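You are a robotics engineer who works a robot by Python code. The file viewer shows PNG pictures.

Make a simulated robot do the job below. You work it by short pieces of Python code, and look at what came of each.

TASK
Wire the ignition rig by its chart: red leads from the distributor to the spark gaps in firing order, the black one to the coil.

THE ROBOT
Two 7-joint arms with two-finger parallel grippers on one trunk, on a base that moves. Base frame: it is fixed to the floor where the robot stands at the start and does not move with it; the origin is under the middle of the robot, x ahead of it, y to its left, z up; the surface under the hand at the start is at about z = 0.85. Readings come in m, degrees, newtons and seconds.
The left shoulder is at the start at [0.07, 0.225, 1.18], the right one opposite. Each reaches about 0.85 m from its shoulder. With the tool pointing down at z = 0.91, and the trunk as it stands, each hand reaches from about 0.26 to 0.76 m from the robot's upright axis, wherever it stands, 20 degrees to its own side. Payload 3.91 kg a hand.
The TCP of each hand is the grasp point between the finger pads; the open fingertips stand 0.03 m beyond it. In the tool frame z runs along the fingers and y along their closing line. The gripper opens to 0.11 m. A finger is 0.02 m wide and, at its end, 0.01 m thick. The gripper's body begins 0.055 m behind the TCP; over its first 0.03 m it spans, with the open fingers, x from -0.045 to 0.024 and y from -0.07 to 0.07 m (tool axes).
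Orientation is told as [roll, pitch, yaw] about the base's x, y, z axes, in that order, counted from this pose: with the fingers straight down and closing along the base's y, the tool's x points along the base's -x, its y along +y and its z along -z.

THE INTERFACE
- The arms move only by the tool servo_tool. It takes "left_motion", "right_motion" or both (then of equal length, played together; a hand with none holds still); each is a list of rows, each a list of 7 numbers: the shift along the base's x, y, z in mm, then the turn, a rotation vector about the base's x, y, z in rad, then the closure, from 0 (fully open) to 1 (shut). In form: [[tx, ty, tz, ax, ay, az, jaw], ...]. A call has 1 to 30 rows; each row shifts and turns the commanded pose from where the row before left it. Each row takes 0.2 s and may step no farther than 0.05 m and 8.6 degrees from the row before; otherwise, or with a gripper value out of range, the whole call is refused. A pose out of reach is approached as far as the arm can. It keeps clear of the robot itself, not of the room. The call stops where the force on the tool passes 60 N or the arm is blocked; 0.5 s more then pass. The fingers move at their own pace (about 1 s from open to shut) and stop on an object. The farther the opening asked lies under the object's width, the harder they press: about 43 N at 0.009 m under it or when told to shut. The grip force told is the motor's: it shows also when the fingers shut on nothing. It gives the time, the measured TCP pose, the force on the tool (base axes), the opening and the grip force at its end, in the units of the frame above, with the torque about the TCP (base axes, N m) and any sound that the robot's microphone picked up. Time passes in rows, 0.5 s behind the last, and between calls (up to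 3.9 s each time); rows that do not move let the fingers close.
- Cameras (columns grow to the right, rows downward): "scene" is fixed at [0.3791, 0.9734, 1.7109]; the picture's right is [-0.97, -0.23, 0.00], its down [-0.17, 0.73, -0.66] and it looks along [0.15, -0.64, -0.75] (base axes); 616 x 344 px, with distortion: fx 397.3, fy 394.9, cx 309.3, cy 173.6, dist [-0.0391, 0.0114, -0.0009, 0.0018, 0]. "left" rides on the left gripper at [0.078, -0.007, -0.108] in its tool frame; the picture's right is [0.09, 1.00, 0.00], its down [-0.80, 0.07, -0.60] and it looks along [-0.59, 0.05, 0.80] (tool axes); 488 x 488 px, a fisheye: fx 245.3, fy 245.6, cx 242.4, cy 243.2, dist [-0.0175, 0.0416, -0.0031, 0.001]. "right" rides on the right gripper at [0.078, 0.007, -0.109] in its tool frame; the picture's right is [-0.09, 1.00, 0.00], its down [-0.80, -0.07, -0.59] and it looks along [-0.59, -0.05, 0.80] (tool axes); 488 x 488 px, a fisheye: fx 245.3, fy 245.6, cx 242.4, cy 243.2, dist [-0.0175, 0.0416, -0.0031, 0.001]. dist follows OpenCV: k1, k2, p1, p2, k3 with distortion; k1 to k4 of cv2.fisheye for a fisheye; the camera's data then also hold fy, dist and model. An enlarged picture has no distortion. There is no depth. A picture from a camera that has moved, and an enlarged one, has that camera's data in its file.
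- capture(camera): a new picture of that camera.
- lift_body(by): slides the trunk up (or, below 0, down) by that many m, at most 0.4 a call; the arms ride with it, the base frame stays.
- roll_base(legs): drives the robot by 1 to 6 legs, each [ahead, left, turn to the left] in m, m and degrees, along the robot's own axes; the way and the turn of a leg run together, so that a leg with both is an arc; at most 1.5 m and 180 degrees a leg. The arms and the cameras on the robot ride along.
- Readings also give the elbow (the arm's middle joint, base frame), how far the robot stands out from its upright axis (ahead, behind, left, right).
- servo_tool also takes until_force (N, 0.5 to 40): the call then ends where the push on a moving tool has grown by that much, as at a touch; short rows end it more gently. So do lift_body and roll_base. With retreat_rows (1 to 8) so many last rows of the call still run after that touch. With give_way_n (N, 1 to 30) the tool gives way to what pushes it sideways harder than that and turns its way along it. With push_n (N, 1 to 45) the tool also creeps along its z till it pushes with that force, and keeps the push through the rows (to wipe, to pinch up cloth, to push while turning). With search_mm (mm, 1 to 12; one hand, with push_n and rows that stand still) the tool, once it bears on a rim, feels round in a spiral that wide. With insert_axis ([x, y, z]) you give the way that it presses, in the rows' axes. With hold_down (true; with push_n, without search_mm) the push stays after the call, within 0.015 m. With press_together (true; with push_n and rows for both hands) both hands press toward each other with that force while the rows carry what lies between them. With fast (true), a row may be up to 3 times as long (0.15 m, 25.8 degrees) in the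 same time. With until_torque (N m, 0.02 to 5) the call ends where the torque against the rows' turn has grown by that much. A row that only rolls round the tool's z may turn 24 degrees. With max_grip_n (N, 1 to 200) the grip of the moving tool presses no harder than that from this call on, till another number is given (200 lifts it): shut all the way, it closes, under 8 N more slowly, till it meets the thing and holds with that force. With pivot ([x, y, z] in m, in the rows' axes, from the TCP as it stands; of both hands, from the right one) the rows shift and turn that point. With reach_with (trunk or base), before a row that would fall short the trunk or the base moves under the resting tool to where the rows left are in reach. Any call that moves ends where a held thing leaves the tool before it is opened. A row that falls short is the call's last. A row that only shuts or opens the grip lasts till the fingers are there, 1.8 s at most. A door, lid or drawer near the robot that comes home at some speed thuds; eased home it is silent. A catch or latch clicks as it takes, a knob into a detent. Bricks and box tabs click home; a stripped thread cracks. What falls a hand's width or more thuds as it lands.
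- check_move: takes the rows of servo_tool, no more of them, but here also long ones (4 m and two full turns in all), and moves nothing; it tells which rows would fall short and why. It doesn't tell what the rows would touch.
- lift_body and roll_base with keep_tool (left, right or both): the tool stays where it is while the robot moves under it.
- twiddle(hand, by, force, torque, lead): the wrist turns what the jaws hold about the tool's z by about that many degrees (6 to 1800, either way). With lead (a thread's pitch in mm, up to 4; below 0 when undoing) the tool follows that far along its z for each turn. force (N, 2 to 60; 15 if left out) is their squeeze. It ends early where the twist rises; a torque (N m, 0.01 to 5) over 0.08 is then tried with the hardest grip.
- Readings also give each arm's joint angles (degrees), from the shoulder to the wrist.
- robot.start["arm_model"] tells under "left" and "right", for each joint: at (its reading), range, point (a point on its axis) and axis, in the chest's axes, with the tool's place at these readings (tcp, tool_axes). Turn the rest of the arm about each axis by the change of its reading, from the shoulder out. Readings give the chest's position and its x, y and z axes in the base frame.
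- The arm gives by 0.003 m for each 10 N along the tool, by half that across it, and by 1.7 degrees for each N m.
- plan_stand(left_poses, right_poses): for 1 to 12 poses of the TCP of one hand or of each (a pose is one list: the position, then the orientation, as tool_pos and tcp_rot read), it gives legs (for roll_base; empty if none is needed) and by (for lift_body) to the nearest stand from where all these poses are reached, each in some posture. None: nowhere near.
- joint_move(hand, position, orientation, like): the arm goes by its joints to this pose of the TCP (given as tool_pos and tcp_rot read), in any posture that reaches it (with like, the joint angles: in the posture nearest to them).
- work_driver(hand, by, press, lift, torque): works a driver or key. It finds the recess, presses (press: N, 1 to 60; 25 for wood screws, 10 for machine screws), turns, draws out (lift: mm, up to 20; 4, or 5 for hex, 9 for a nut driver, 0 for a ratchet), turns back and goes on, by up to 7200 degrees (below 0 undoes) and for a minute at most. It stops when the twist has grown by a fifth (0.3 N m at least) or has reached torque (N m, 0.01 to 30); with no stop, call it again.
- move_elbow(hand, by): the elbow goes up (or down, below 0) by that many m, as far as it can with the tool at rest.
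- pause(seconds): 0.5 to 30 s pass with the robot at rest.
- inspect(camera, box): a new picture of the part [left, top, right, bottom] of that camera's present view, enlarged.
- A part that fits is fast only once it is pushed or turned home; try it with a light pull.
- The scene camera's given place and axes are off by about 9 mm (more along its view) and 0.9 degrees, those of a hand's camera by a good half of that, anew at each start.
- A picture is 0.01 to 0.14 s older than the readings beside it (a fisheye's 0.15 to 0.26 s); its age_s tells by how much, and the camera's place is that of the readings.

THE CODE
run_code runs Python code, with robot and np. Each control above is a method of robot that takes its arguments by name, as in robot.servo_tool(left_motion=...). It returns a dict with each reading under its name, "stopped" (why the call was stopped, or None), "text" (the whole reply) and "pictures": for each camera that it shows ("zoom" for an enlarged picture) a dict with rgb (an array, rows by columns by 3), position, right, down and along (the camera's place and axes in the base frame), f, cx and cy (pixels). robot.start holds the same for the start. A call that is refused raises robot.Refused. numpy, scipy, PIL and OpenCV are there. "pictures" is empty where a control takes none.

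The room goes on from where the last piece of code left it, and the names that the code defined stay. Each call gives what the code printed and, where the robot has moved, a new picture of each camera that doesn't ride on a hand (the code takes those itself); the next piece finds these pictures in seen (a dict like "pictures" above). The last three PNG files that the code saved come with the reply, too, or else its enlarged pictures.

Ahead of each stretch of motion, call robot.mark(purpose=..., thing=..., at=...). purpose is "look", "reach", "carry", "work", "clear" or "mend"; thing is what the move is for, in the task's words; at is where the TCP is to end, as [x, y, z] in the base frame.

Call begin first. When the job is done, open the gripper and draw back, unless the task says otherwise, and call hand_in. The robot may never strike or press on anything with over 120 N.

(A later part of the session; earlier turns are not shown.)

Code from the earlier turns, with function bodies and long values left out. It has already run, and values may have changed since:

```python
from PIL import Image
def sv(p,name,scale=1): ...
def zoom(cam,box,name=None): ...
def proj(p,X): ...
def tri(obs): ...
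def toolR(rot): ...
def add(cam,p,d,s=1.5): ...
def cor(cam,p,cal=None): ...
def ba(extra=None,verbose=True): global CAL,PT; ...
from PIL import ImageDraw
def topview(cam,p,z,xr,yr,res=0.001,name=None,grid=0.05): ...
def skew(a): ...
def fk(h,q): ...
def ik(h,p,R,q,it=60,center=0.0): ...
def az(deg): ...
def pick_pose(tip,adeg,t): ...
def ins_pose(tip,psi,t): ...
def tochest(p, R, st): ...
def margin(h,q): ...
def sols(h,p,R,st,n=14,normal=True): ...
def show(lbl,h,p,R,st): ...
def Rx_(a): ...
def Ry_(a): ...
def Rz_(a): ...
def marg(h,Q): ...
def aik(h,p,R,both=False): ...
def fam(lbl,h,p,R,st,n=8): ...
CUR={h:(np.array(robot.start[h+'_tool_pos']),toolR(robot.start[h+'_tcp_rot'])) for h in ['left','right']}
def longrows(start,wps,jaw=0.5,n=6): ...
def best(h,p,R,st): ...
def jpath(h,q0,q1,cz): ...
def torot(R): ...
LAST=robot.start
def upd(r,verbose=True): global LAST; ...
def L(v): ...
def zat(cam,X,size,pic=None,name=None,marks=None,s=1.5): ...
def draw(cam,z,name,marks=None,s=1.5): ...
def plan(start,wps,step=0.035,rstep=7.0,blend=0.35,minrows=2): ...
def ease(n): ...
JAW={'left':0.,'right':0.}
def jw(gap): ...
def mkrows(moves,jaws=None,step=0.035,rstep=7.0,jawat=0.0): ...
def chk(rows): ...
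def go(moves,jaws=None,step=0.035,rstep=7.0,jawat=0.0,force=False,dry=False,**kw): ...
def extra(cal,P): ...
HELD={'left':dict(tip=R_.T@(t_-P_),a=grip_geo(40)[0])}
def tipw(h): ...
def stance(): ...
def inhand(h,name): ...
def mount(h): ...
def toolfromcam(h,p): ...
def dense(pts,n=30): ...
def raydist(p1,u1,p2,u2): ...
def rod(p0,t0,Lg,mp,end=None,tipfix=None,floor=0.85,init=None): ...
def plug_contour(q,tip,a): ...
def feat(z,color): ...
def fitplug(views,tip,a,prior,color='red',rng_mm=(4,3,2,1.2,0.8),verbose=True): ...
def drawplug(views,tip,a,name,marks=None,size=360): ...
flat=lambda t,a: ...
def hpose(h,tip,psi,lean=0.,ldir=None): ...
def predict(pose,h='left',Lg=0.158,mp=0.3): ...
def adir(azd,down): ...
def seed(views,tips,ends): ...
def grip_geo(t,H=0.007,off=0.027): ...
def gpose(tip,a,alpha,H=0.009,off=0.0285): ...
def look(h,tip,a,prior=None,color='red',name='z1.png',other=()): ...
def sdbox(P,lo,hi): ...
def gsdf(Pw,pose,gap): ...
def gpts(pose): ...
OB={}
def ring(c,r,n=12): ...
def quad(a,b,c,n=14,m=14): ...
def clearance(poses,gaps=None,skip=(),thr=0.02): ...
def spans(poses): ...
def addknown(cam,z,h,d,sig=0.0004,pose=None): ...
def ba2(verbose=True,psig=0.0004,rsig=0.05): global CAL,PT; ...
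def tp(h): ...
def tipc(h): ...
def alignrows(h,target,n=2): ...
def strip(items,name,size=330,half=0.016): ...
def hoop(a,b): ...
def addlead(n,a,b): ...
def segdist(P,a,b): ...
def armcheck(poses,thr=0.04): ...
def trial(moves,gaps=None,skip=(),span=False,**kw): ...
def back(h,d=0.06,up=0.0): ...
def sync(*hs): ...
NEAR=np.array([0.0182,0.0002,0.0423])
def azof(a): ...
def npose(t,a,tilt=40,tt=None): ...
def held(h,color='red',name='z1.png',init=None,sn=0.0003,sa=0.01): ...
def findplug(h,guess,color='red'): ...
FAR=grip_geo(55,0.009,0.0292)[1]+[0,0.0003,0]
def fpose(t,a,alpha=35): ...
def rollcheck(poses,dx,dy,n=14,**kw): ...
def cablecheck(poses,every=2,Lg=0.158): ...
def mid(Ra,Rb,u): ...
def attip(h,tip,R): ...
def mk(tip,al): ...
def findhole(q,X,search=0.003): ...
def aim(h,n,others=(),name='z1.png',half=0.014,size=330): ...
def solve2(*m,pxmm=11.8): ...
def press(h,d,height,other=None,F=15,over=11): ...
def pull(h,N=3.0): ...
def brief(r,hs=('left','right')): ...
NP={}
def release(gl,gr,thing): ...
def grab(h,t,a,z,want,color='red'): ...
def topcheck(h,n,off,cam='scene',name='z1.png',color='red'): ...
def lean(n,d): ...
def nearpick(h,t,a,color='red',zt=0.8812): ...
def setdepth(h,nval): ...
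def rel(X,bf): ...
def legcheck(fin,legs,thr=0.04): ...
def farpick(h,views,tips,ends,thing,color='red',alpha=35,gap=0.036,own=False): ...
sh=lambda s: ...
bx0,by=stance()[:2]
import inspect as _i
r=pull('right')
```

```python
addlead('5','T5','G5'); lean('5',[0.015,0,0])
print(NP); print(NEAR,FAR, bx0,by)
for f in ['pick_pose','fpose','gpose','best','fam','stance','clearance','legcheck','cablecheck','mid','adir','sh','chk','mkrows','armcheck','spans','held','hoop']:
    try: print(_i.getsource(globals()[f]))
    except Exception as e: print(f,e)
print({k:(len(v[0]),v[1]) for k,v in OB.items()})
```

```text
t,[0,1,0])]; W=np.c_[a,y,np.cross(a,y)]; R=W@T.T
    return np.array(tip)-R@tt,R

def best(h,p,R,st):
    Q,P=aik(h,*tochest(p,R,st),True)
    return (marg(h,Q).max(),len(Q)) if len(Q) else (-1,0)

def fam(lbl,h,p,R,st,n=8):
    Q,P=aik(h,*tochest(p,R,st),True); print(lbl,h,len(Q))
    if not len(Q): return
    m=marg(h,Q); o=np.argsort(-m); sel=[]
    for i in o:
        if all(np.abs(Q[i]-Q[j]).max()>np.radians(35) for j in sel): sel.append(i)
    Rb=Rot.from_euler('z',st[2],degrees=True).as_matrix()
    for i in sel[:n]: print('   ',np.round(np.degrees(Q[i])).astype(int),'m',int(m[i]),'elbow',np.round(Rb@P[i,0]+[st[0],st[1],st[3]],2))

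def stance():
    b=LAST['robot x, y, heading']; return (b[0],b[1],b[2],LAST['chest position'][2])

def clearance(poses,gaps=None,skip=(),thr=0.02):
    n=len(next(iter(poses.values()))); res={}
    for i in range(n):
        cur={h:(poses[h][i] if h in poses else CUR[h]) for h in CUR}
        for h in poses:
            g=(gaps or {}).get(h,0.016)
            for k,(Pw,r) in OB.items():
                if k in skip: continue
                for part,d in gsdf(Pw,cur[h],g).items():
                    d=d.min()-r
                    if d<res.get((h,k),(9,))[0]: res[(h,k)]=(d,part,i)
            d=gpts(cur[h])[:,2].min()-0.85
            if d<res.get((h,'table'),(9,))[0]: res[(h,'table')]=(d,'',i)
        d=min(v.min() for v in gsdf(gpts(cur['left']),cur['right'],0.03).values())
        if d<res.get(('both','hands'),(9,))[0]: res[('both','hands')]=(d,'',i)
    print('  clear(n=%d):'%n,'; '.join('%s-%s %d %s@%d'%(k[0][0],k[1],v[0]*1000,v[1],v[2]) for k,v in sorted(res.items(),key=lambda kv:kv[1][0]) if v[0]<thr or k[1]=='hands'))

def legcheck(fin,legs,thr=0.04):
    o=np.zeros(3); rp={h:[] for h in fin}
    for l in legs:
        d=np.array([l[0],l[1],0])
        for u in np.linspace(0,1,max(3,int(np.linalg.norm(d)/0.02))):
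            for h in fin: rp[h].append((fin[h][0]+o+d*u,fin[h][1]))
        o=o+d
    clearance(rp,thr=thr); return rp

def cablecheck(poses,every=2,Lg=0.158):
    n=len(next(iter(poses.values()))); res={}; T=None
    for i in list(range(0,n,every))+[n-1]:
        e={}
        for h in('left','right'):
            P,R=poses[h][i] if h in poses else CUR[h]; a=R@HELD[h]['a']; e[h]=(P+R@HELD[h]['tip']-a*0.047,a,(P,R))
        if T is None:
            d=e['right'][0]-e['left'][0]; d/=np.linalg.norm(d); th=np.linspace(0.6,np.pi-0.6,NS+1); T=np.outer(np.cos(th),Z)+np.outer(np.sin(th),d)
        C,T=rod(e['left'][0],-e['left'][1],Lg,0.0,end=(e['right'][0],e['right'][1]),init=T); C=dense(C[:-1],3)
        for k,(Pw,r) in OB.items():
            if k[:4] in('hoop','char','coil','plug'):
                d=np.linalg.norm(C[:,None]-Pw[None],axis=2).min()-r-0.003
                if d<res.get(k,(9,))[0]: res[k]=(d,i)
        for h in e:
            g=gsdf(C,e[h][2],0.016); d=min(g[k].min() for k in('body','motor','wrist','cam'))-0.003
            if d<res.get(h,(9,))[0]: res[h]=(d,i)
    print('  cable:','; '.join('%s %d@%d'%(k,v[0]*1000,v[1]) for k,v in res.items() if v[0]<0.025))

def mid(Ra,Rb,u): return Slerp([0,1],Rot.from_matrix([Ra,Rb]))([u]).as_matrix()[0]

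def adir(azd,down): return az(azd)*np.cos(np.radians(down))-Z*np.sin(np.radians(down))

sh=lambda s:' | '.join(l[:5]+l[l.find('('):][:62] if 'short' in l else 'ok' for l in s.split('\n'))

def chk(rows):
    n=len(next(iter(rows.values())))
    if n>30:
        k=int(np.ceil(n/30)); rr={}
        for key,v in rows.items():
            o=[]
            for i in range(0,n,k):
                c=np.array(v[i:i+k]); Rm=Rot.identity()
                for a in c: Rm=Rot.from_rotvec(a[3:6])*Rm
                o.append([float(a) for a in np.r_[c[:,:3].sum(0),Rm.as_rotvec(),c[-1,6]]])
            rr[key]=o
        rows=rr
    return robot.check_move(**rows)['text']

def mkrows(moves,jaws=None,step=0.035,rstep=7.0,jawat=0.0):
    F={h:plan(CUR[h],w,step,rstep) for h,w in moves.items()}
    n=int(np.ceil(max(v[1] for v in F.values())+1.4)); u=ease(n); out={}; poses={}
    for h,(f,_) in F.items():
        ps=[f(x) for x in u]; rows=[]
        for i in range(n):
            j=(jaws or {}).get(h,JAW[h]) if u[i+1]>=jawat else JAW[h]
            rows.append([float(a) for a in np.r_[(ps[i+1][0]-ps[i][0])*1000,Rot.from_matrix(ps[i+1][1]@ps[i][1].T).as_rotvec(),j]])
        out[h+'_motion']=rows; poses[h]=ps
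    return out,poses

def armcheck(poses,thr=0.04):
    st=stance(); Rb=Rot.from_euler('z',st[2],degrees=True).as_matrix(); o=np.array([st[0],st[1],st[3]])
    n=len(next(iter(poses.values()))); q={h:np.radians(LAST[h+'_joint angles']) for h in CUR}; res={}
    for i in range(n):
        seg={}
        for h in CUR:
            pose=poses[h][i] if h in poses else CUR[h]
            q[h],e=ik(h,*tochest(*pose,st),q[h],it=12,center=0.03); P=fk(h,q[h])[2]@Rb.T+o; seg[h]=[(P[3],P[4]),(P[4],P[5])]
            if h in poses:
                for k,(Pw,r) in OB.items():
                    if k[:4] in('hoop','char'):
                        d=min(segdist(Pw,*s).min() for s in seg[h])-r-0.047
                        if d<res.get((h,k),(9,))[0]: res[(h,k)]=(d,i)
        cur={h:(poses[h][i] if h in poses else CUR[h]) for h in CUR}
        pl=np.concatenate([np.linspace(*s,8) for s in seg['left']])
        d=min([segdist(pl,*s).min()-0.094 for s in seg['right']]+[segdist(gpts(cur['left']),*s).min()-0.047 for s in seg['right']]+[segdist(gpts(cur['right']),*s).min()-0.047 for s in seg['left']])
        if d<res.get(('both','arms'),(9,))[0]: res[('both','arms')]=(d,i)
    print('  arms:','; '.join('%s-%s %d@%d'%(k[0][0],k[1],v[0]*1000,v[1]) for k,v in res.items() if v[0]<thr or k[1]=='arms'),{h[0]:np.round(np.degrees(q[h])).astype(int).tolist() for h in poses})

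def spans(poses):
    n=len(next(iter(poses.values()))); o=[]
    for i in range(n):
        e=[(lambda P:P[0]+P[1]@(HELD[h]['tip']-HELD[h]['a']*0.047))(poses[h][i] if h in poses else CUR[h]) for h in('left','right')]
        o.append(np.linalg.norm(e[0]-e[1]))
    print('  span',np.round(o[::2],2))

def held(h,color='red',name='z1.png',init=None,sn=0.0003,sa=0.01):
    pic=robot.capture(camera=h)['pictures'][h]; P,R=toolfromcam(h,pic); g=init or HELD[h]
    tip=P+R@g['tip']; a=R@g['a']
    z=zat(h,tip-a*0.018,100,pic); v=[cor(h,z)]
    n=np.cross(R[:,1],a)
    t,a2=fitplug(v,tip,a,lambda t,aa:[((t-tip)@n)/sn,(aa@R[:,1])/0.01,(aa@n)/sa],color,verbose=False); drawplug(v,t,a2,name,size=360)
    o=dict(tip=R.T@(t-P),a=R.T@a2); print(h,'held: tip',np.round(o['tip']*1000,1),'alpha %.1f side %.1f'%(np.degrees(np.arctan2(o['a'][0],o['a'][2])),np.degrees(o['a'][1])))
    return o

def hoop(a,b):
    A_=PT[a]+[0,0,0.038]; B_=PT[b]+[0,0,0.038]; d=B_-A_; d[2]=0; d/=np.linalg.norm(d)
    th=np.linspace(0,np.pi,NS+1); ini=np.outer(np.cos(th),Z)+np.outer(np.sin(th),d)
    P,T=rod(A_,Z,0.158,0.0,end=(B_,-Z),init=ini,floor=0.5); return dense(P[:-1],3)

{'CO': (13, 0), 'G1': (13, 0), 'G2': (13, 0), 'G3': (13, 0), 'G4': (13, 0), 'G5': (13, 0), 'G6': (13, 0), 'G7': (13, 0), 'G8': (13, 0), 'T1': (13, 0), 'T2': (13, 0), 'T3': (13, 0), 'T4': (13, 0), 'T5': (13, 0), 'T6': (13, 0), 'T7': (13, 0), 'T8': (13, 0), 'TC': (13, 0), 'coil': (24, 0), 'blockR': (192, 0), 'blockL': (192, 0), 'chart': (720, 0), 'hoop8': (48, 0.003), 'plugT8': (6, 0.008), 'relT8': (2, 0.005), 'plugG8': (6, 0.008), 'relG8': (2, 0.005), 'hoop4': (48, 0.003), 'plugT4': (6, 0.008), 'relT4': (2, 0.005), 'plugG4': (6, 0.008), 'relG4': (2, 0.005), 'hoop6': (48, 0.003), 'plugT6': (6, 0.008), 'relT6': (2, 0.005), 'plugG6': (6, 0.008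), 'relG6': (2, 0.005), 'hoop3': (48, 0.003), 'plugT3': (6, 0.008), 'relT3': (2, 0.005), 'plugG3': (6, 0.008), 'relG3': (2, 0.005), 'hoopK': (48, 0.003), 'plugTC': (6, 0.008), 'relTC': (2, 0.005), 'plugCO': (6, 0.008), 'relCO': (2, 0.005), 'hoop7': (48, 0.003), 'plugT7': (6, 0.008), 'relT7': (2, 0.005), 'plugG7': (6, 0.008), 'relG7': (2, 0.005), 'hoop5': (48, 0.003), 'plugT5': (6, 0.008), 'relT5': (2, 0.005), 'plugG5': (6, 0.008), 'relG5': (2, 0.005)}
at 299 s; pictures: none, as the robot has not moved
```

```python
print(NP); print(NEAR,FAR, bx0,by)
print(stance())
z=zoom('scene',[260,30,440,130],'z1.png')
```

```text
{'C': (array([ 0.36532768, -0.1351114 ,  0.859     ]), array([-0.99817528,  0.06038311,  0.        ])), 'D': (array([ 0.31744677, -0.24999284,  0.859     ]), array([-0.99769547,  0.06785098,  0.        ])), 'E': (array([ 0.27655369, -0.29021393,  0.859     ]), array([-0.99698837,  0.07755123,  0.        ])), 'F': (array([ 0.35805848, -0.32902749,  0.859     ]), array([-0.99579397,  0.09162074,  0.        ])), 'G': (array([ 0.31150108, -0.37825109,  0.859     ]), array([-0.99500199,  0.09985505,  0.        ])), 'K': (array([0.33278472, 0.62397028, 0.8585    ]), array([-0.9992985 ,  0.03744999,  0.        ])), 'L': (array([0.39573186, 0.57572614, 0.8585    ]), array([-0.99837248,  0.05702976,  0.        ])), 'Kf': (array([0.82055294, 0.6019841 , 0.8585    ]), array([ 0.9993596, -0.0357824,  0.       ])), 'Lf': (array([0.88351303, 0.54026803, 0.8585    ]), array([ 9.97901856e-01, -6.47447797e-02, -2.28954607e-15]))}
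[0.0182 0.0002 0.0423] [0.01224192 0.0003     0.04607373] -0.0287 -0.3846
(-0.0748, -0.0381, 0.1, 1.2694)
at 299 s; pictures: z1.png
```

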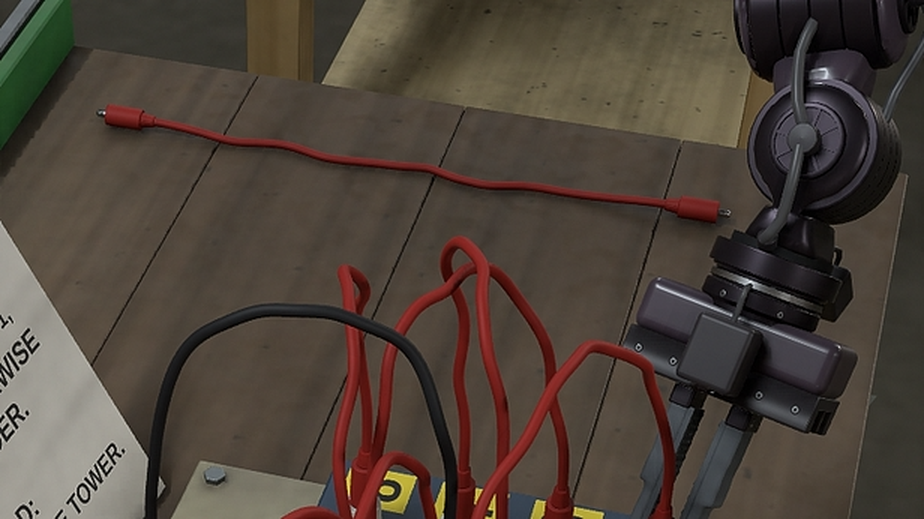

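```python
for t in (40,37,35): print(t,grip_geo(t))
t,a=NP['F']; 
def NEARt(tl): return NEAR+(grip_geo(tl)[1]-grip_geo(40)[1])
for bx,by_,hd in [(-.025,-.36,0),(-.025,-.38,0),(-.025,-.33,0),(-.01,-.36,0),(0,-.36,0),(0,-.30,0),(0,-.28,0)]:
    for cz in (1.27,):
        st=(bx,by_,hd,cz); o=[]
        for tl in (40,38,36,35):
            p,R=npose(t,a,tl,NEARt(tl)); o.append((tl,int(best('left',p,R,st)[0]),int(best('left',p+[0,0,.07],R,st)[0])))
        print(st,o)
```

```text
40 (array([0.76604444, 0.        , 0.64278761]), array([0.01612823, 0.        , 0.04278634]))
37 (array([0.79863551, 0.        , 0.60181502]), array([0.0173789 , 0.        , 0.04186653]))
35 (array([0.81915204, 0.        , 0.57357644]), array([0.01821917, 0.        , 0.04121385]))
(-0.025, -0.36, 0, 1.27) [(40, 0, 6), (38, 6, 8), (36, 9, 11), (35, 11, 12)]
(-0.025, -0.38, 0, 1.27) [(40, 4, 7), (38, 7, 8), (36, 10, 12), (35, 11, 12)]
(-0.025, -0.33, 0, 1.27) [(40, -1, 3), (38, 2, 7), (36, 6, 10), (35, 8, 11)]
(-0.01, -0.36, 0, 1.27) [(40, 7, 9), (38, 10, 11), (36, 12, 12), (35, 12, 14)]
(0, -0.36, 0, 1.27) [(40, 9, 11), (38, 12, 13), (36, 13, 14), (35, 15, 15)]
(0, -0.3, 0, 1.27) [(40, 2, 6), (38, 4, 8), (36, 6, 10), (35, 7, 11)]
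(0, -0.28, 0, 1.27) [(40, -1, 3), (38, 1, 4), (36, 2, 6), (35, 3, 7)]
at 299 s; pictures: none, as the robot has not moved
```

```python
HELD_old=dict(HELD)
HELD['left']=dict(tip=NEARt(36),a=grip_geo(36)[0]); HELD['right']=dict(tip=FAR.copy(),a=grip_geo(55)[0])
print('right at T2')
for psi in (-30,-20,-10,0,10,20):
    ps={'right':[hpose('right',PT['T2']+[0,0,d],psi) for d in (0.008,-0.0103)]}
    res={}
    for pose in ps['right']:
        for k,(Pw,r) in OB.items():
            if k=='T2': continue
            for part,d in gsdf(Pw,pose,0.024).items():
                d=d.min()-r
                if d<res.get(k,(9,))[0]: res[k]=(d,part)
    print(psi,'; '.join('%s %d %s'%(k,v[0]*1000,v[1]) for k,v in sorted(res.items(),key=lambda kv:kv[1][0])[:6]))
    print('    ',[((bx,b_),int(best('right',*ps['right'][1],(bx,b_,0,1.27))[0])) for bx in(-.03,-.07,-.10) for b_ in (.27,.31,.35,.39)])
print('left at G2')
for psi in (-45,-60,-75,-90):
    ps=[hpose('left',PT['G2']+[0,0,d],psi) for d in (0.008,-0.0103)]
    res={}
    for pose in ps:
        for k,(Pw,r) in OB.items():
            if k=='G2': continue
            for part,d in gsdf(Pw,pose,0.03).items():
                d=d.min()-r
                if d<res.get(k,(9,))[0]: res[k]=(d,part)
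    print(psi,'; '.join('%s %d %s'%(k,v[0]*1000,v[1]) for k,v in sorted(res.items(),key=lambda kv:kv[1][0])[:5]))
    print('    ',[((bx,b_),int(best('left',*ps[1],(bx,b_,0,1.27))[0])) for bx in(-.03,-.07,-.10) for b_ in (.27,.31,.35,.39)])
```

```text
right at T2
-30 T1 5 tip; hoop5 14 motor; plugTC 15 tip; plugT7 15 tip; relTC 18 tip; relT7 18 tip
     [((-0.03, 0.27), 7), ((-0.03, 0.31), 12), ((-0.03, 0.35), 15), ((-0.03, 0.39), 13), ((-0.07, 0.27), 9), ((-0.07, 0.31), 14), ((-0.07, 0.35), 14), ((-0.07, 0.39), 12), ((-0.1, 0.27), 10), ((-0.1, 0.31), 15), ((-0.1, 0.35), 14), ((-0.1, 0.39), 13)]
-20 T1 5 tip; plugT7 13 tip; relT7 16 tip; plugTC 18 tip; hoop7 18 tip; T7 19 tip
     [((-0.03, 0.27), 12), ((-0.03, 0.31), 17), ((-0.03, 0.35), 16), ((-0.03, 0.39), 15), ((-0.07, 0.27), 13), ((-0.07, 0.31), 18), ((-0.07, 0.35), 18), ((-0.07, 0.39), 16), ((-0.1, 0.27), 14), ((-0.1, 0.31), 18), ((-0.1, 0.35), 18), ((-0.1, 0.39), 14)]
-10 T1 6 tip; plugT7 9 tip; relT7 13 tip; hoop7 15 tip; T7 17 tip; plugTC 22 tip
     [((-0.03, 0.27), 17), ((-0.03, 0.31), 17), ((-0.03, 0.35), 18), ((-0.03, 0.39), 15), ((-0.07, 0.27), 19), ((-0.07, 0.31), 16), ((-0.07, 0.35), 15), ((-0.07, 0.39), 18), ((-0.1, 0.27), 16), ((-0.1, 0.31), 16), ((-0.1, 0.35), 17), ((-0.1, 0.39), 19)]
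0 plugT7 6 tip; T1 8 tip; relT7 9 tip; hoop7 11 tip; T7 15 tip; plugTC 25 tip
     [((-0.03, 0.27), 18), ((-0.03, 0.31), 16), ((-0.03, 0.35), 15), ((-0.03, 0.39), 13), ((-0.07, 0.27), 17), ((-0.07, 0.31), 19), ((-0.07, 0.35), 20), ((-0.07, 0.39), 19), ((-0.1, 0.27), 19), ((-0.1, 0.31), 20), ((-0.1, 0.35), 22), ((-0.1, 0.39), 23)]
10 plugT7 3 tip; relT7 6 tip; hoop7 9 tip; T1 10 tip; T7 13 tip; hoop5 17 body
     [((-0.03, 0.27), 20), ((-0.03, 0.31), 18), ((-0.03, 0.35), 15), ((-0.03, 0.39), 12), ((-0.07, 0.27), 22), ((-0.07, 0.31), 22), ((-0.07, 0.35), 21), ((-0.07, 0.39), 19), ((-0.1, 0.27), 24), ((-0.1, 0.31), 24), ((-0.1, 0.35), 25), ((-0.1, 0.39), 25)]
20 plugT7 2 tip; relT7 5 tip; hoop5 5 body; hoop7 8 tip; T7 11 tip; T1 12 tip
     [((-0.03, 0.27), 21), ((-0.03, 0.31), 17), ((-0.03, 0.35), 14), ((-0.03, 0.39), 12), ((-0.07, 0.27), 25), ((-0.07, 0.31), 23), ((-0.07, 0.35), 21), ((-0.07, 0.39), 19), ((-0.1, 0.27), 25), ((-0.1, 0.31), 28), ((-0.1, 0.35), 27), ((-0.1, 0.39), 25)]
left at G2
-45 G1 19 finger; blockL 26 tip; plugG3 27 tip; relG3 30 tip; G3 32 tip
     [((-0.03, 0.27), 24), ((-0.03, 0.31), 22), ((-0.03, 0.35), 22), ((-0.03, 0.39), 23), ((-0.07, 0.27), 31), ((-0.07, 0.31), 29), ((-0.07, 0.35), 29), ((-0.07, 0.39), 30), ((-0.1, 0.27), 36), ((-0.1, 0.31), 35), ((-0.1, 0.35), 35), ((-0.1, 0.39), 35)]
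-60 G1 17 finger; plugG3 23 tip; relG3 26 tip; blockL 26 tip; hoop3 28 tip
     [((-0.03, 0.27), 31), ((-0.03, 0.31), 29), ((-0.03, 0.35), 29), ((-0.03, 0.39), 28), ((-0.07, 0.27), 38), ((-0.07, 0.31), 37), ((-0.07, 0.35), 36), ((-0.07, 0.39), 36), ((-0.1, 0.27), 44), ((-0.1, 0.31), 42), ((-0.1, 0.35), 42), ((-0.1, 0.39), 41)]
-75 G1 19 finger; plugG3 21 tip; relG3 24 tip; G3 25 tip; blockL 26 tip
     [((-0.03, 0.27), 39), ((-0.03, 0.31), 38), ((-0.03, 0.35), 36), ((-0.03, 0.39), 36), ((-0.07, 0.27), 47), ((-0.07, 0.31), 45), ((-0.07, 0.35), 44), ((-0.07, 0.39), 44), ((-0.1, 0.27), 50), ((-0.1, 0.31), 51), ((-0.1, 0.35), 50), ((-0.1, 0.39), 50)]
-90 G1 20 tip; plugG3 21 finger; relG3 22 finger; G3 22 tip; hoop3 24 finger
     [((-0.03, 0.27), 42), ((-0.03, 0.31), 46), ((-0.03, 0.35), 45), ((-0.03, 0.39), 45), ((-0.07, 0.27), 42), ((-0.07, 0.31), 46), ((-0.07, 0.35), 47), ((-0.07, 0.39), 48), ((-0.1, 0.27), 42), ((-0.1, 0.31), 43), ((-0.1, 0.35), 46), ((-0.1, 0.39), 48)]
at 299 s; pictures: none, as the robot has not moved
```

```python
HELD.update(HELD_old); sync()
bx0,by=-0.025,-0.375; bf=stance()
tF,aF=NP['F']; N36=NEARt(36)
pre=npose(tF+[0,0,.07],aF,36,N36)
wait=gpose([bx0+.70,tF[1]-.20,.98],adir(-8,30),35)
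def relp(P): return (rel(P[0],bf),P[1])
wl=[back('left',.055),relp(hpose('left',[bx0+.395,by+.30,1.0],-35,0)),relp(hpose('left',[bx0+.375,by+.05,.96],-45,30)),relp(pre)]
wr=[back('right',.055),(np.array([.44,-.10,1.06]),hpose('right',[0,0,0],60,10)[1]),relp(wait)]
for w in wl+wr: print(np.round(w[0],3))
ps=trial({'left':wl,'right':wr},gaps={'left':.026,'right':.03},skip=('plugT5','relT5','plugG5','relG5','T5','G5'))
legs=[[bx0-bf[0],by-bf[1],0]]
_=legcheck({'left':wl[-1],'right':wr[-1]},legs)
```

```text
[0.389 0.34  1.033]
[ 0.404 -0.401  1.042]
[ 0.402 -0.665  1.006]
[ 0.448 -0.67   0.951]
[0.354 0.077 1.009]
[ 0.44 -0.1   1.06]
[ 0.695 -0.862  1.016]
  left hand would fall short: row 12, 13, 14, 15, 16, 17, 18, 19, 20, 21 (row 12: the arm would meet the robot's body; short by 0.069 m and 2.0 degrees; no clear posture reaches the last pose from here; with reach_with the robot looks for a place from which the rows are in reach)
right hand would fall short: row 15, 16, 17, 18, 19, 20, 21 (row 15: joint 3 at its end (1 is at the shoulder); short by 0.031 m and 4.0 degrees; no clear posture reaches the last pose from here; it does with the base 0.212 m ahead and -0.212 to the left; with reach_with the robot looks for a place from which the rows are in reach)
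  clear(n=43): l-hoop5 -9 finger@9; l-hoop6 -1 tip@9; l-T1 7 tip@0; l-plugTC 13 tip@0; r-hoop5 13 finger@0; l-plugT4 16 tip@0; l-relTC 18 tip@0; l-hoop7 19 tip@5; b-hands 52 @38
  arms: b-arms -35@37 {'l': [85, -23, -107, 52, -29, 18, 172], 'r': [93, 43, -147, 20, -17, 39, -65]}
  clear(n=17): b-hands 80 @1
at 299 s; pictures: scene
```

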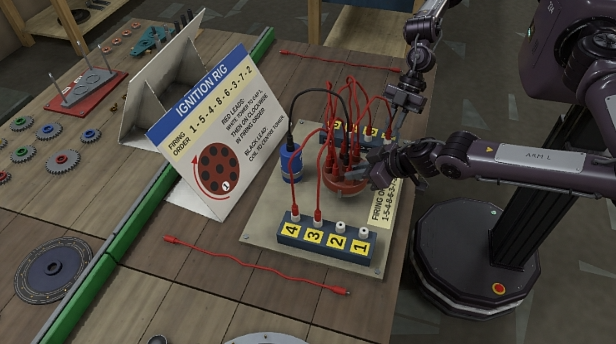

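```python
def now(P,b):  # pose P is meant for the base at b: where it lies with the base as it stands
    s=stance(); return (np.array(P[0])+[s[0]-b[0],s[1]-b[1],0],P[1])
B=(bx0,by)
wl=[back('left',.055),now(hpose('left',[bx0+.395,by+.30,1.0],-35,0),B),now(hpose('left',[bx0+.375,by+.05,.96],-45,30),B),now(pre,B)]
wr=[back('right',.055),(np.array([.44,-.10,1.06]),hpose('right',[0,0,0],60,10)[1]),now(wait,B)]
for w in wl+wr: print(np.round(w[0],3))
ps=trial({'left':wl,'right':wr},gaps={'left':.026,'right':.03},skip=('plugT5','relT5','plugG5','relG5','T5','G5'))
legs=[[bx0-bf[0],by-bf[1],0]]
_=legcheck({'left':wl[-1],'right':wr[-1]},legs)
```

```text
[0.389 0.34  1.033]
[0.304 0.273 1.042]
[0.303 0.009 1.006]
[0.348 0.004 0.951]
[0.354 0.077 1.009]
[ 0.44 -0.1   1.06]
[ 0.596 -0.188  1.016]
  left hand would fall short: row 10, 11, 12, 13 (row 10: joint 3, 4 at its end (1 is at the shoulder); short by 0.034 m and 4.0 degrees; the last pose is in reach with the trunk moved by -0.3 m; with reach_with the robot looks for a place from which the rows are in reach)
  clear(n=27): l-T1 7 tip@0; l-hoop5 11 finger@0; l-plugTC 13 tip@0; r-hoop5 13 finger@0; l-plugT4 16 tip@0; l-relTC 18 tip@0; b-hands 80 @26
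  arms: b-arms 55@26 {'l': [97, -3, -128, 63, -84, 54, 138], 'r': [103, 20, -117, 69, -60, -2, -31]}
  clear(n=17): b-hands 80 @0
at 299 s; pictures: scene
```

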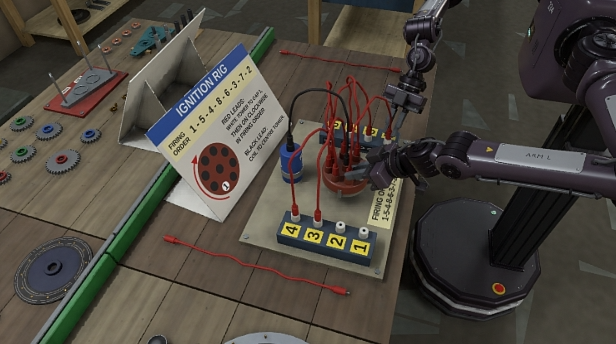

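```python
SK=('plugT5','relT5','plugG5','relG5','T5','G5')
for name,mids in {
 'a':[([.41,.30,.995],-35,0),([.385,.05,.96],-45,30)],
 'b':[([.41,.28,.98],-45,0),([.395,.08,.95],-45,20)],
 'c':[([.41,.28,.98],-45,10),([.395,.10,.95],-55,30)],
 'd':[([.41,.28,.97],-50,10),([.395,.12,.94],-60,25)],
 }.items():
    wl=[back('left',.055)]+[now(hpose('left',[bx0+m[0][0],by+m[0][1],m[0][2]],m[1],m[2]),B) for m in mids]+[now(pre,B)]
    rows,poses=mkrows({'left':wl,'right':wr}); print(name,sh(chk(rows))); clearance(poses,{'left':.026,'right':.03},SK)
```

```text
a ok
  clear(n=27): l-T1 7 tip@0; l-hoop5 11 finger@0; l-plugTC 13 tip@0; r-hoop5 13 finger@0; l-plugT4 16 tip@0; l-relTC 18 tip@0; b-hands 80 @26
b ok
  clear(n=27): l-T1 7 tip@0; l-hoop5 11 finger@0; l-plugTC 13 tip@0; r-hoop5 13 finger@0; l-plugT4 16 tip@0; l-relTC 18 tip@0; b-hands 80 @26
c ok
  clear(n=27): l-hoop5 5 body@13; l-T1 7 tip@0; l-plugTC 13 tip@0; r-hoop5 13 finger@0; l-plugT4 16 tip@0; l-relTC 18 tip@0; b-hands 80 @26
d ok
  clear(n=27): l-hoop5 -1 body@13; l-T1 7 tip@0; l-plugTC 13 tip@0; r-hoop5 13 finger@0; l-plugT4 16 tip@0; l-relTC 18 tip@0; b-hands 80 @26
at 299 s; pictures: scene
```

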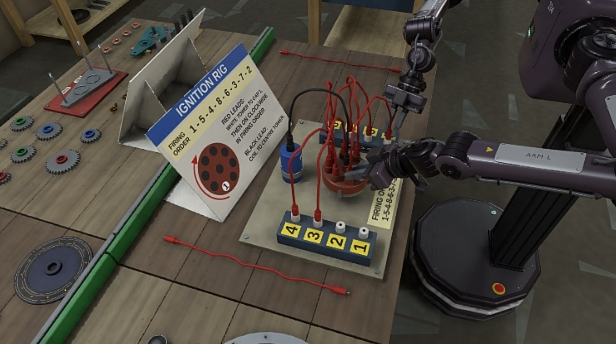

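```python
mids=[([.41,.30,.995],-35,0),([.385,.05,.96],-45,30)]
def mk_wl(): return [back('left',.055)]+[now(hpose('left',[bx0+m[0][0],by+m[0][1],m[0][2]],m[1],m[2]),B) for m in mids]+[now(pre,B)]
wl=mk_wl(); rows,poses=mkrows({'left':wl,'right':wr})
clearance({h:p[5:] for h,p in poses.items()},{'left':.026,'right':.03},thr=0.05); armcheck(poses)
release(0.026,0.03,'red lead of gap 5')
z=zoom('scene',[290,60,430,210],'z1.png')
```

```text
clear(n=22): l-hoop5 23 body@7; l-relG5 35 tip@6; l-plugG5 39 tip@6; l-blockR 44 tip@21; l-hoop6 46 body@21; b-hands 80 @21
  arms: b-arms 55@26 {'l': [97, -3, -128, 63, -84, 54, 138], 'r': [103, 20, -117, 69, -60, -2, -31]}
l [0.4304, 0.33, 0.9979] [0.1, -50.2, -15.0] F [-0.4, -0.2, 0.2] gap 0.026 0.0 q [86, 96, -107, 119, -19, -11, 86]
r [0.3655, 0.1067, 0.9653] [0.4, -36.3, 67.7] F [0.3, -0.9, 0.2] gap 0.0305 0.1 q [69, 17, -84, 99, -54, -24, 89]
  * left_mean force [-0.41, -0.46, 0.2]
  * right_mean force [-0.35, -0.16, -0.58]
at 300 s; pictures: scene, z1.png
```

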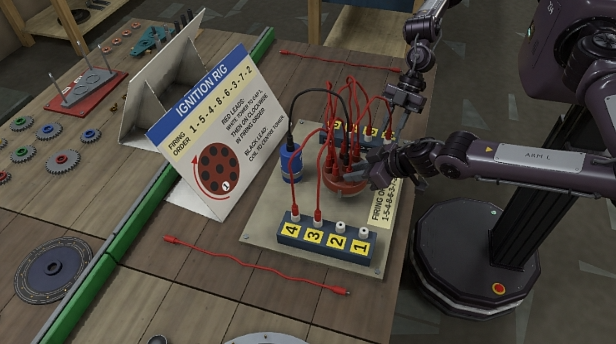

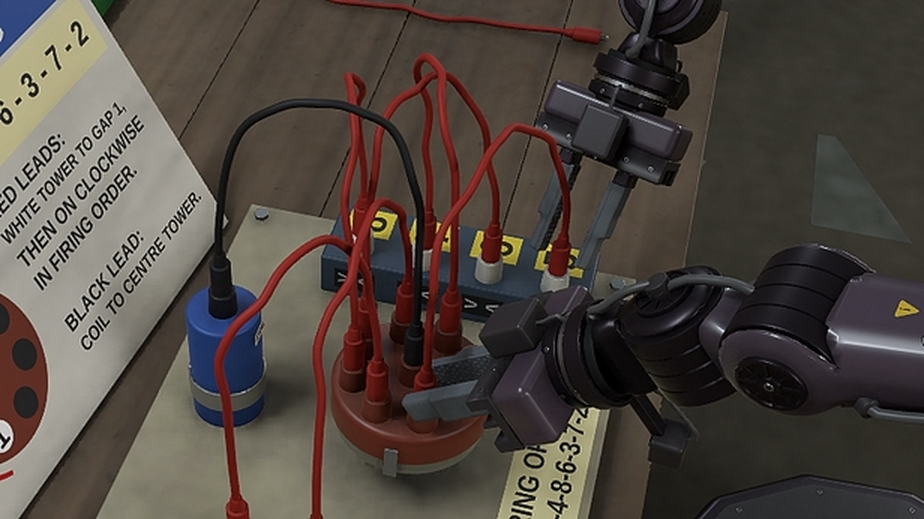

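```python
def overlay(cam,z,keys,name):
    q=cor(cam,z); im=Image.fromarray(np.asarray(z['rgb']).astype(np.uint8)); d=ImageDraw.Draw(im)
    for k in keys:
        for u in proj(q,OB[k][0]): d.ellipse([u[0]-1.5,u[1]-1.5,u[0]+1.5,u[1]+1.5],fill=(0,255,0))
    im.save(name)
overlay('scene',z,['hoop5'],'z1.png')
pr=robot.capture(camera='right')['pictures']['right']; sv(pr,'z2.png',1.5)
pl=robot.capture(camera='left')['pictures']['left']; sv(pl,'z3.png',1.5)
```

```text
at 300 s; pictures: z1.png, z2.png, z3.png
```

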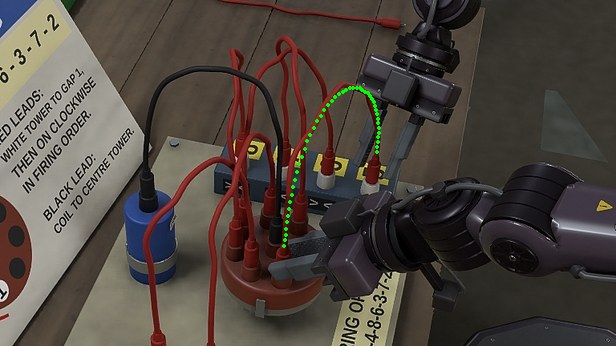

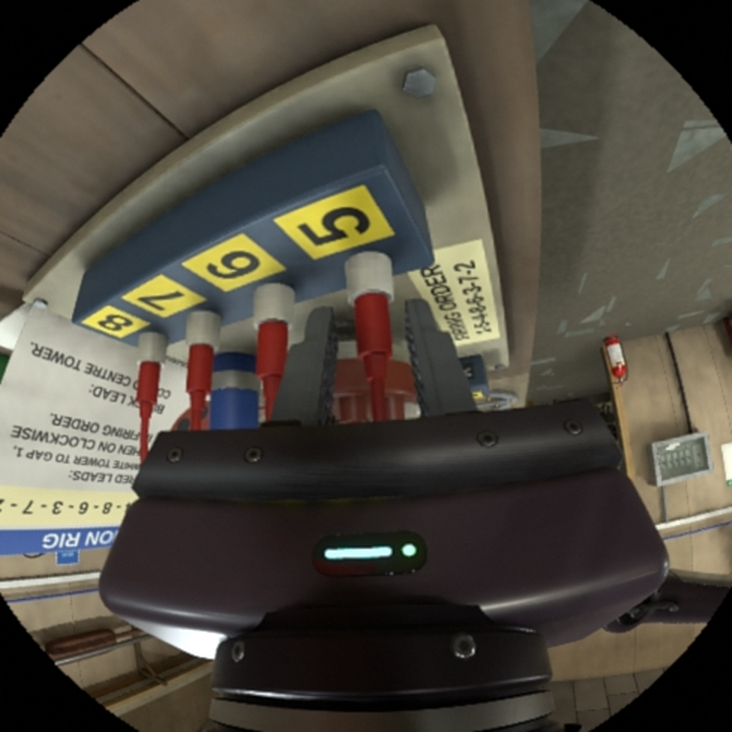

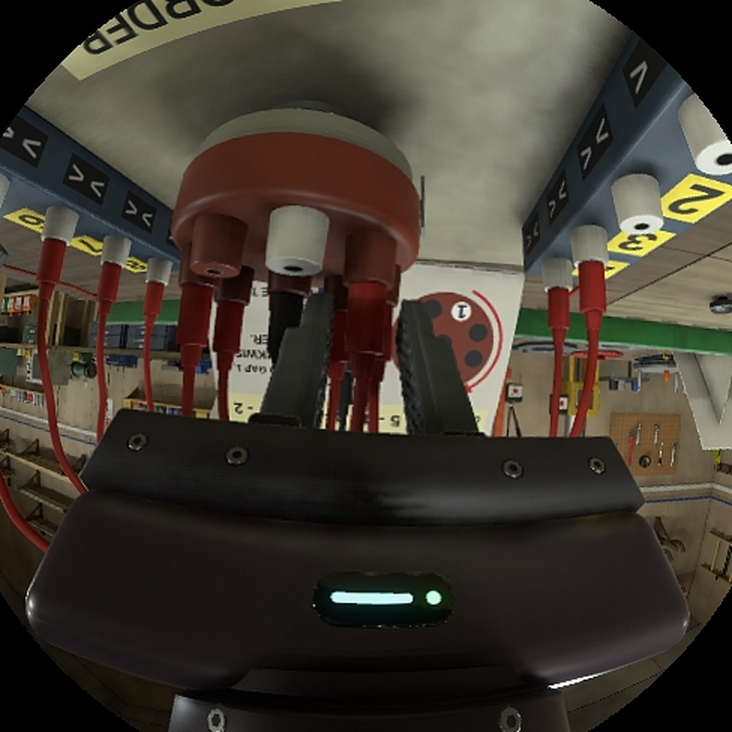

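```python
sync(); wl=mk_wl(); wr=[back('right',.055),(np.array([.44,-.10,1.06]),hpose('right',[0,0,0],60,10)[1]),now(wait,B)]
robot.mark(purpose='reach',thing='red lead for gap 2',at=L(pre[0]))
r=go({'left':wl,'right':wr},{'left':jw(0.036),'right':jw(0.033)},jawat=0.3)
s=stance(); r=upd(robot.roll_base(legs=[[bx0-s[0],by-s[1],-s[2]]])); print(stance())
sync()
flat=lambda t,a:[(t[2]-0.8585)/0.0002,a[2]/0.003]
t,a,z=look('left',tF,aF,flat)
```

```text
l [0.3456, 0.007, 0.9479] [0.2, 36.0, -5.3] F [0.0, -0.3, -1.1] gap 0.0359 0.2 q [102, -1, -131, 71, -74, 56, 147]
r [0.5956, -0.1882, 1.0171] [-0.2, 24.7, 171.9] F [-0.7, -1.0, 0.4] gap 0.0332 0.0 q [107, 21, -122, 74, -58, 1, -27]
  err l [-2.7  3.  -2.6] [ 0.2 -0.  -0.2]
  err r [ 0.1 -0.2  0.9] [ 0.2  0.3 -0. ]
l [0.396, -0.3258, 0.9488] [0.2, 36.0, -5.5] F [0.4, 0.7, -0.5] gap 0.0359 0.0 q [102, -2, -131, 71, -74, 56, 147]
r [0.6423, -0.5201, 1.0171] [-0.2, 24.6, 171.9] F [0.0, 0.4, -0.4] gap 0.0332 0.0 q [108, 21, -122, 74, -58, 0, -27]
(-0.0243, -0.3658, -0.5, 1.2675)
fit n 43 rms 0.79 tip [ 0.3592 -0.3309  0.8587] az 176.7 down 0.1
  in tool: tip [-21.8  -7.8  94.4] a [ 0.807 -0.041  0.589] | by cam: tip [-21.8  -7.8  94.4] alpha 53.8
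at 309 s; pictures: scene, z1.png
```

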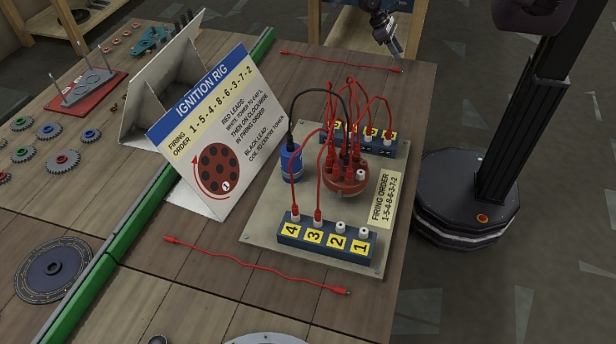

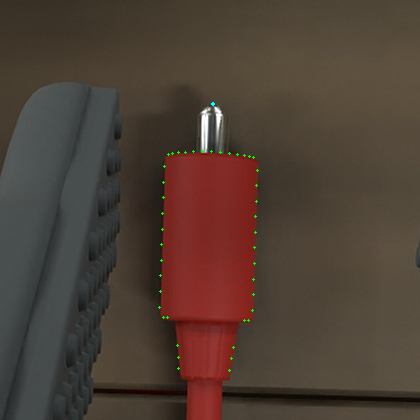

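```python
def nearpick2(h,t,a,tilt,color='red',zt40=0.8808):
    N=NEARt(tilt); dz=npose(t,a,tilt,N)[0][2]-npose(t,a)[0][2]; zt=zt40+dz
    zr=LAST[h+'_tool_pos'][2]; sync(); p,R=npose(t,a,tilt,N); print('  dz by camera %.1f by reading %.1f'%((p[2]-CUR[h][0][2])*1000,(zt-zr)*1000))
    p[2]=CUR[h][0][2]+0.5*((p[2]-CUR[h][0][2])+(zt-zr))
    r=go({h:[(p,R)]},step=0.022)
    return look(h,t,a,flat,color=color)
bx0,by=stance()[:2]
print(best('left',*npose(t,a,36,N36),stance()))
robot.mark(purpose='reach',thing='red lead for gap 2',at=L(npose(t,a,36,N36)[0]))
t,a,z=nearpick2('left',t,a,36); print(N36)
```

```text
(np.float64(11.282984715835397), 12)
  dz by camera -67.6 by reading -67.2
l [0.399, -0.3277, 0.8803] [0.0, 36.0, -3.2] F [0.3, 1.2, 5.4] gap 0.0359 0.0 q [92, -5, -134, 61, -70, 54, 147]
  err l [-0.4  5.7 -0.2] [-0.  -0.   0.1]
fit n 43 rms 0.59 tip [ 0.3586 -0.3295  0.8587] az 176.8 down 0.1
  in tool: tip [19.8 -4.1 41.1] a [ 0.808 -0.001  0.589] | by cam: tip [21.3 -1.3 41. ] alpha 53.8
[0.01986978 0.0002     0.04105762]
at 311 s; pictures: scene, z1.png
```

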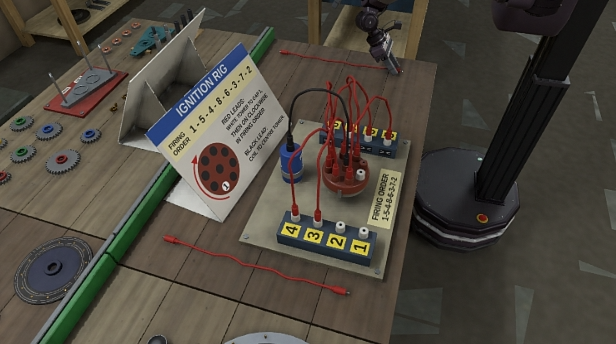

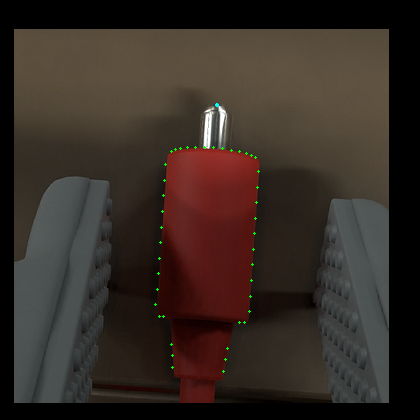

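```python
def grab2(h,t,a,z,want,up=0.,color='red'):
    P,R=toolfromcam(h,z); tt=R.T@(t-P); at=R.T@a; e=(tt-want)
    n=np.array([at[2],0,-at[0]]); e=e-n*(e@n)
    d=R@e*1000+[0,0,up]; print('  before: tip',np.round(tt*1000,1),'trim',np.round(d,1))
    rows=[[float(d[0]),float(d[1]),float(d[2]),0,0,0,JAW[h]]] if np.linalg.norm(d)>0.8 else []
    r=upd(robot.servo_tool(**{h+'_motion':rows+[[0,0,0,0,0,0,1.0]]}),False); brief(r,[h]); JAW[h]=1.0
    at[1]=0; at/=np.linalg.norm(at); t0=tt-(e if rows else 0)+R.T@np.array([0,0,-0.0003*(up>0)]); t0[1]=0.0002
    HELD[h]=held(h,color,init=dict(tip=t0,a=at),sn=0.0005,sa=0.006); return r
r=grab2('left',t,a,z,N36+[.0003,0,.0003],up=1.6)
```

```text
before: tip [21.3 -1.3 41. ] trim [-0.8 -1.4  1.6]
l [0.3977, -0.3311, 0.8815] [0.0, 36.1, -3.3] F [0.6, -0.2, 0.1] gap 0.0139 43.4 q [92, -5, -133, 61, -71, 53, 147]
left held: tip [20.3 -0.1 40.6] alpha 53.7 side -0.5
at 312 s; pictures: scene, z1.png
```

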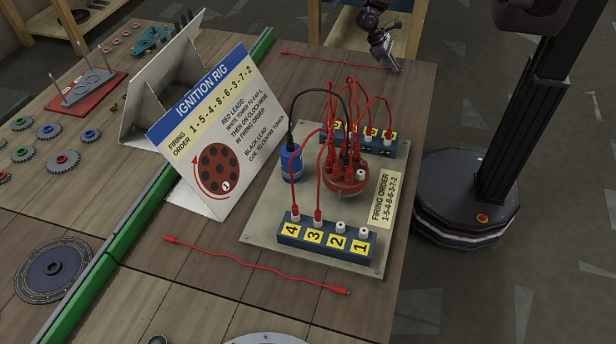

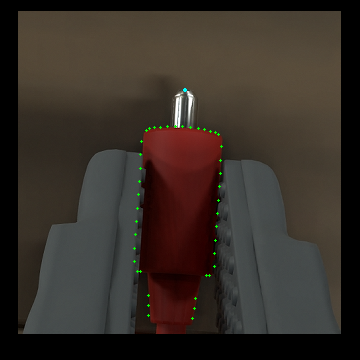

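```python
sync(); p0,R0_=CUR['left']; yl=t[1]
wl=[(p0+[0,0,.04],R0_),hpose('left',[bx0+.355,yl+.01,.953],-33,15,0)]
wr=[gpose([bx0+.70,yl-.02,.954],adir(-4,30),35)]
ps=trial({'left':wl,'right':wr},gaps={'right':.033})
print(best('left',*wl[-1],stance()),best('right',*wr[-1],stance()))
```

```text
every row is in reach
  clear(n=15): l-table 1 @0; b-hands 73 @2
  arms: b-arms 60@2 {'l': [62, 61, -84, 144, -47, -44, 119], 'r': [94, -8, -112, 44, -64, -2, -32]}
(np.float64(1.6078544014070582), 12) (np.float64(17.362308535792028), 84)
at 312 s; pictures: scene
```

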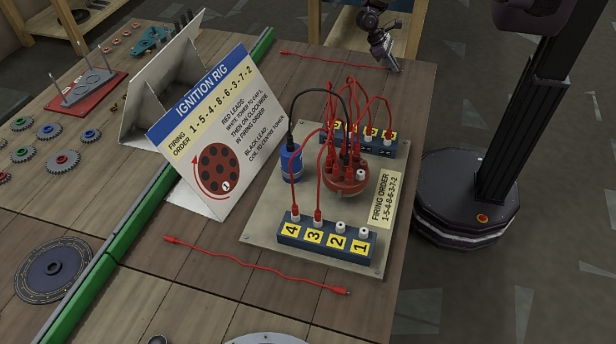

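```python
for dx,psi,ln,dy in [(.355,-33,19,.01),(.355,-40,17,.01),(.355,-45,15,.01),(.36,-40,15,.01),(.355,-40,17,.0),(.35,-45,18,.01)]:
    w=hpose('left',[bx0+dx,yl+dy,.953],psi,ln,0); rows,poses=mkrows({'left':[wl[0],w],'right':wr})
    print(dx,psi,ln,dy,np.round(best('left',*w,stance())[0],1),sh(chk(rows)))
```

```text
0.355 -33 19 0.01 2.7 ok
0.355 -40 17 0.01 3.4 ok
0.355 -45 15 0.01 3.8 ok
0.36 -40 15 0.01 3.5 ok
0.355 -40 17 0.0 4.1 ok
0.35 -45 18 0.01 4.3 ok
at 312 s; pictures: scene
```

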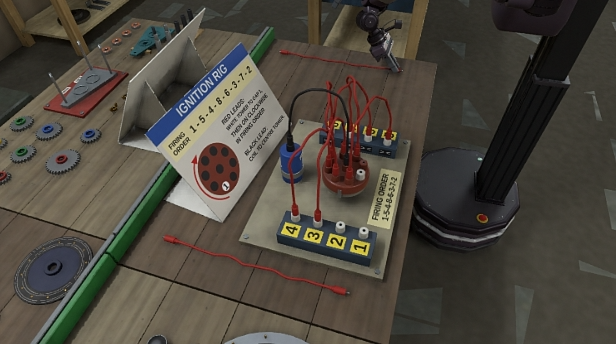

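```python
wl=[(p0+[0,0,.04],R0_),hpose('left',[bx0+.355,yl+.002,.953],-40,17,0)]
robot.mark(purpose='carry',thing='red lead for gap 2',at=L(wl[-1][0]))
r=go({'left':wl,'right':wr}); sync()
d2,d1=findplug('right',np.array([bx0+.715,-.35,.865]))
```

```text
l [0.3269, -0.3147, 0.9985] [-13.9, -40.0, -29.7] F [-0.6, -0.1, -0.6] gap 0.0138 43.1 q [93, 60, -115, 144, -32, -34, 118]
r [0.6465, -0.3474, 0.9902] [0.4, 24.8, 175.9] F [-0.3, -0.9, 0.8] gap 0.0332 0.1 q [99, -7, -119, 50, -60, 3, -24]
  err l [-0.2 -0.3  2.2] [-0.4 -0.1  0.2]
  err r [ 0.7  0.  -0. ] [-0.3  0.2 -0.3]
at 317 s; pictures: scene, z2.png, z3.png
```

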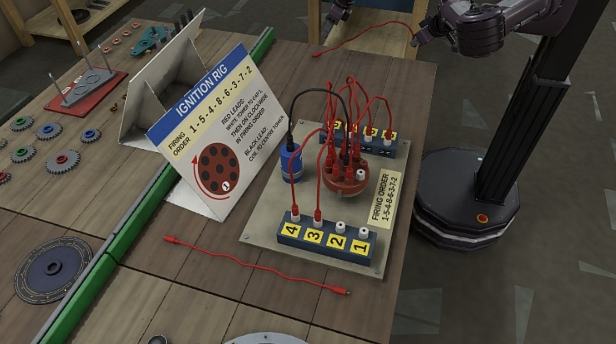

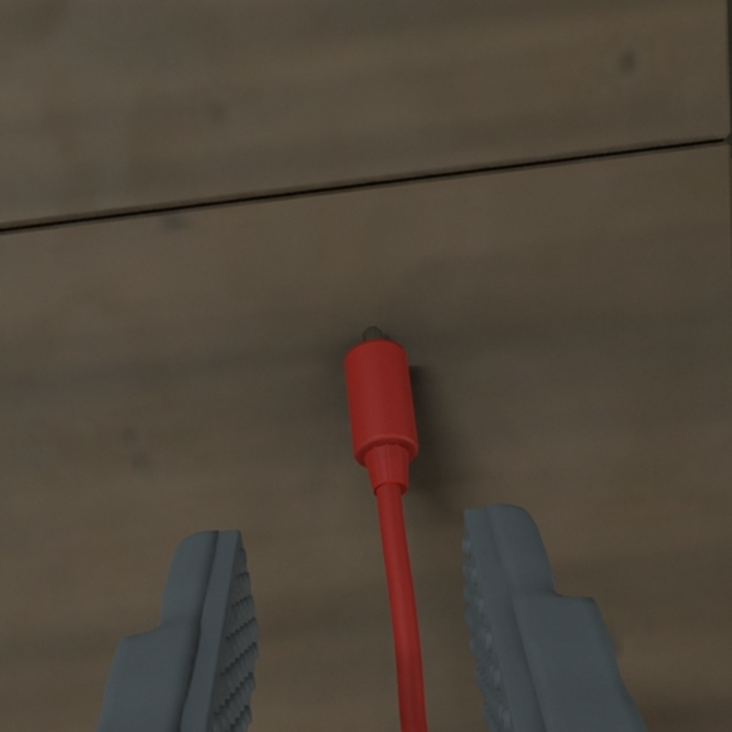

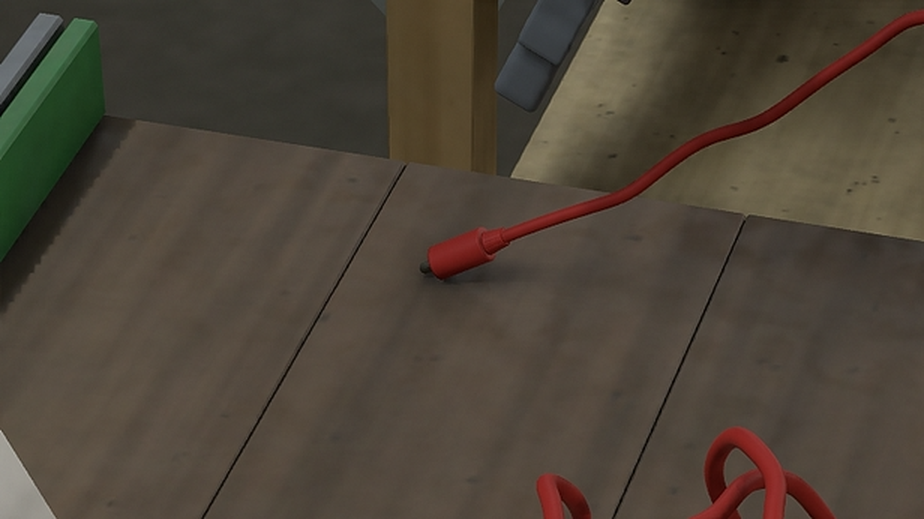

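```python
v=[cor('scene',d1),cor('right',d2)]
t_,a_=seed(v,[(421,269),(372,329)],[(506,236),(391,490)]); print(t_,a_)
```

```text
[ 0.71105049 -0.35607085  0.85426114] [ 0.86161898 -0.03528274 -0.50632782]
at 317 s; pictures: none, as the robot has not moved
```

```python
t,a,z=farpick('right',v,[(421,269),(372,329)],[(506,236),(391,490)],'red lead for gap 2',gap=.033); print(FAR)
```

```text
fit n 81 rms 0.8 tip [ 0.7108 -0.356   0.8545] az -2.1 down 30.6
  every row is in reach
  clear(n=6): r-table 9 @5; b-hands 189 @1
  arms: b-arms 104@5 {'r': [78, -23, -147, 12, -44, 25, -25]}
r [0.6806, -0.357, 0.8906] [-0.2, 24.7, 177.8] F [-0.4, 0.1, -0.1] gap 0.0332 0.1 q [66, -8, -54, 25, -44, -49, -93]
  err r [-0.1 -2.5 -0.8] [ 0.2 -0.3  0. ]
fit n 43 rms 0.57 tip [ 0.7119 -0.3574  0.8525] az -3.6 down 30.6
  in tool: tip [12.5 -0.7 47.7] a [0.569 0.025 0.822] | by cam: tip [11.3  0.1 46.8] alpha 34.5
[0.01224192 0.0003     0.04607373]
at 320 s; pictures: scene, z1.png
```

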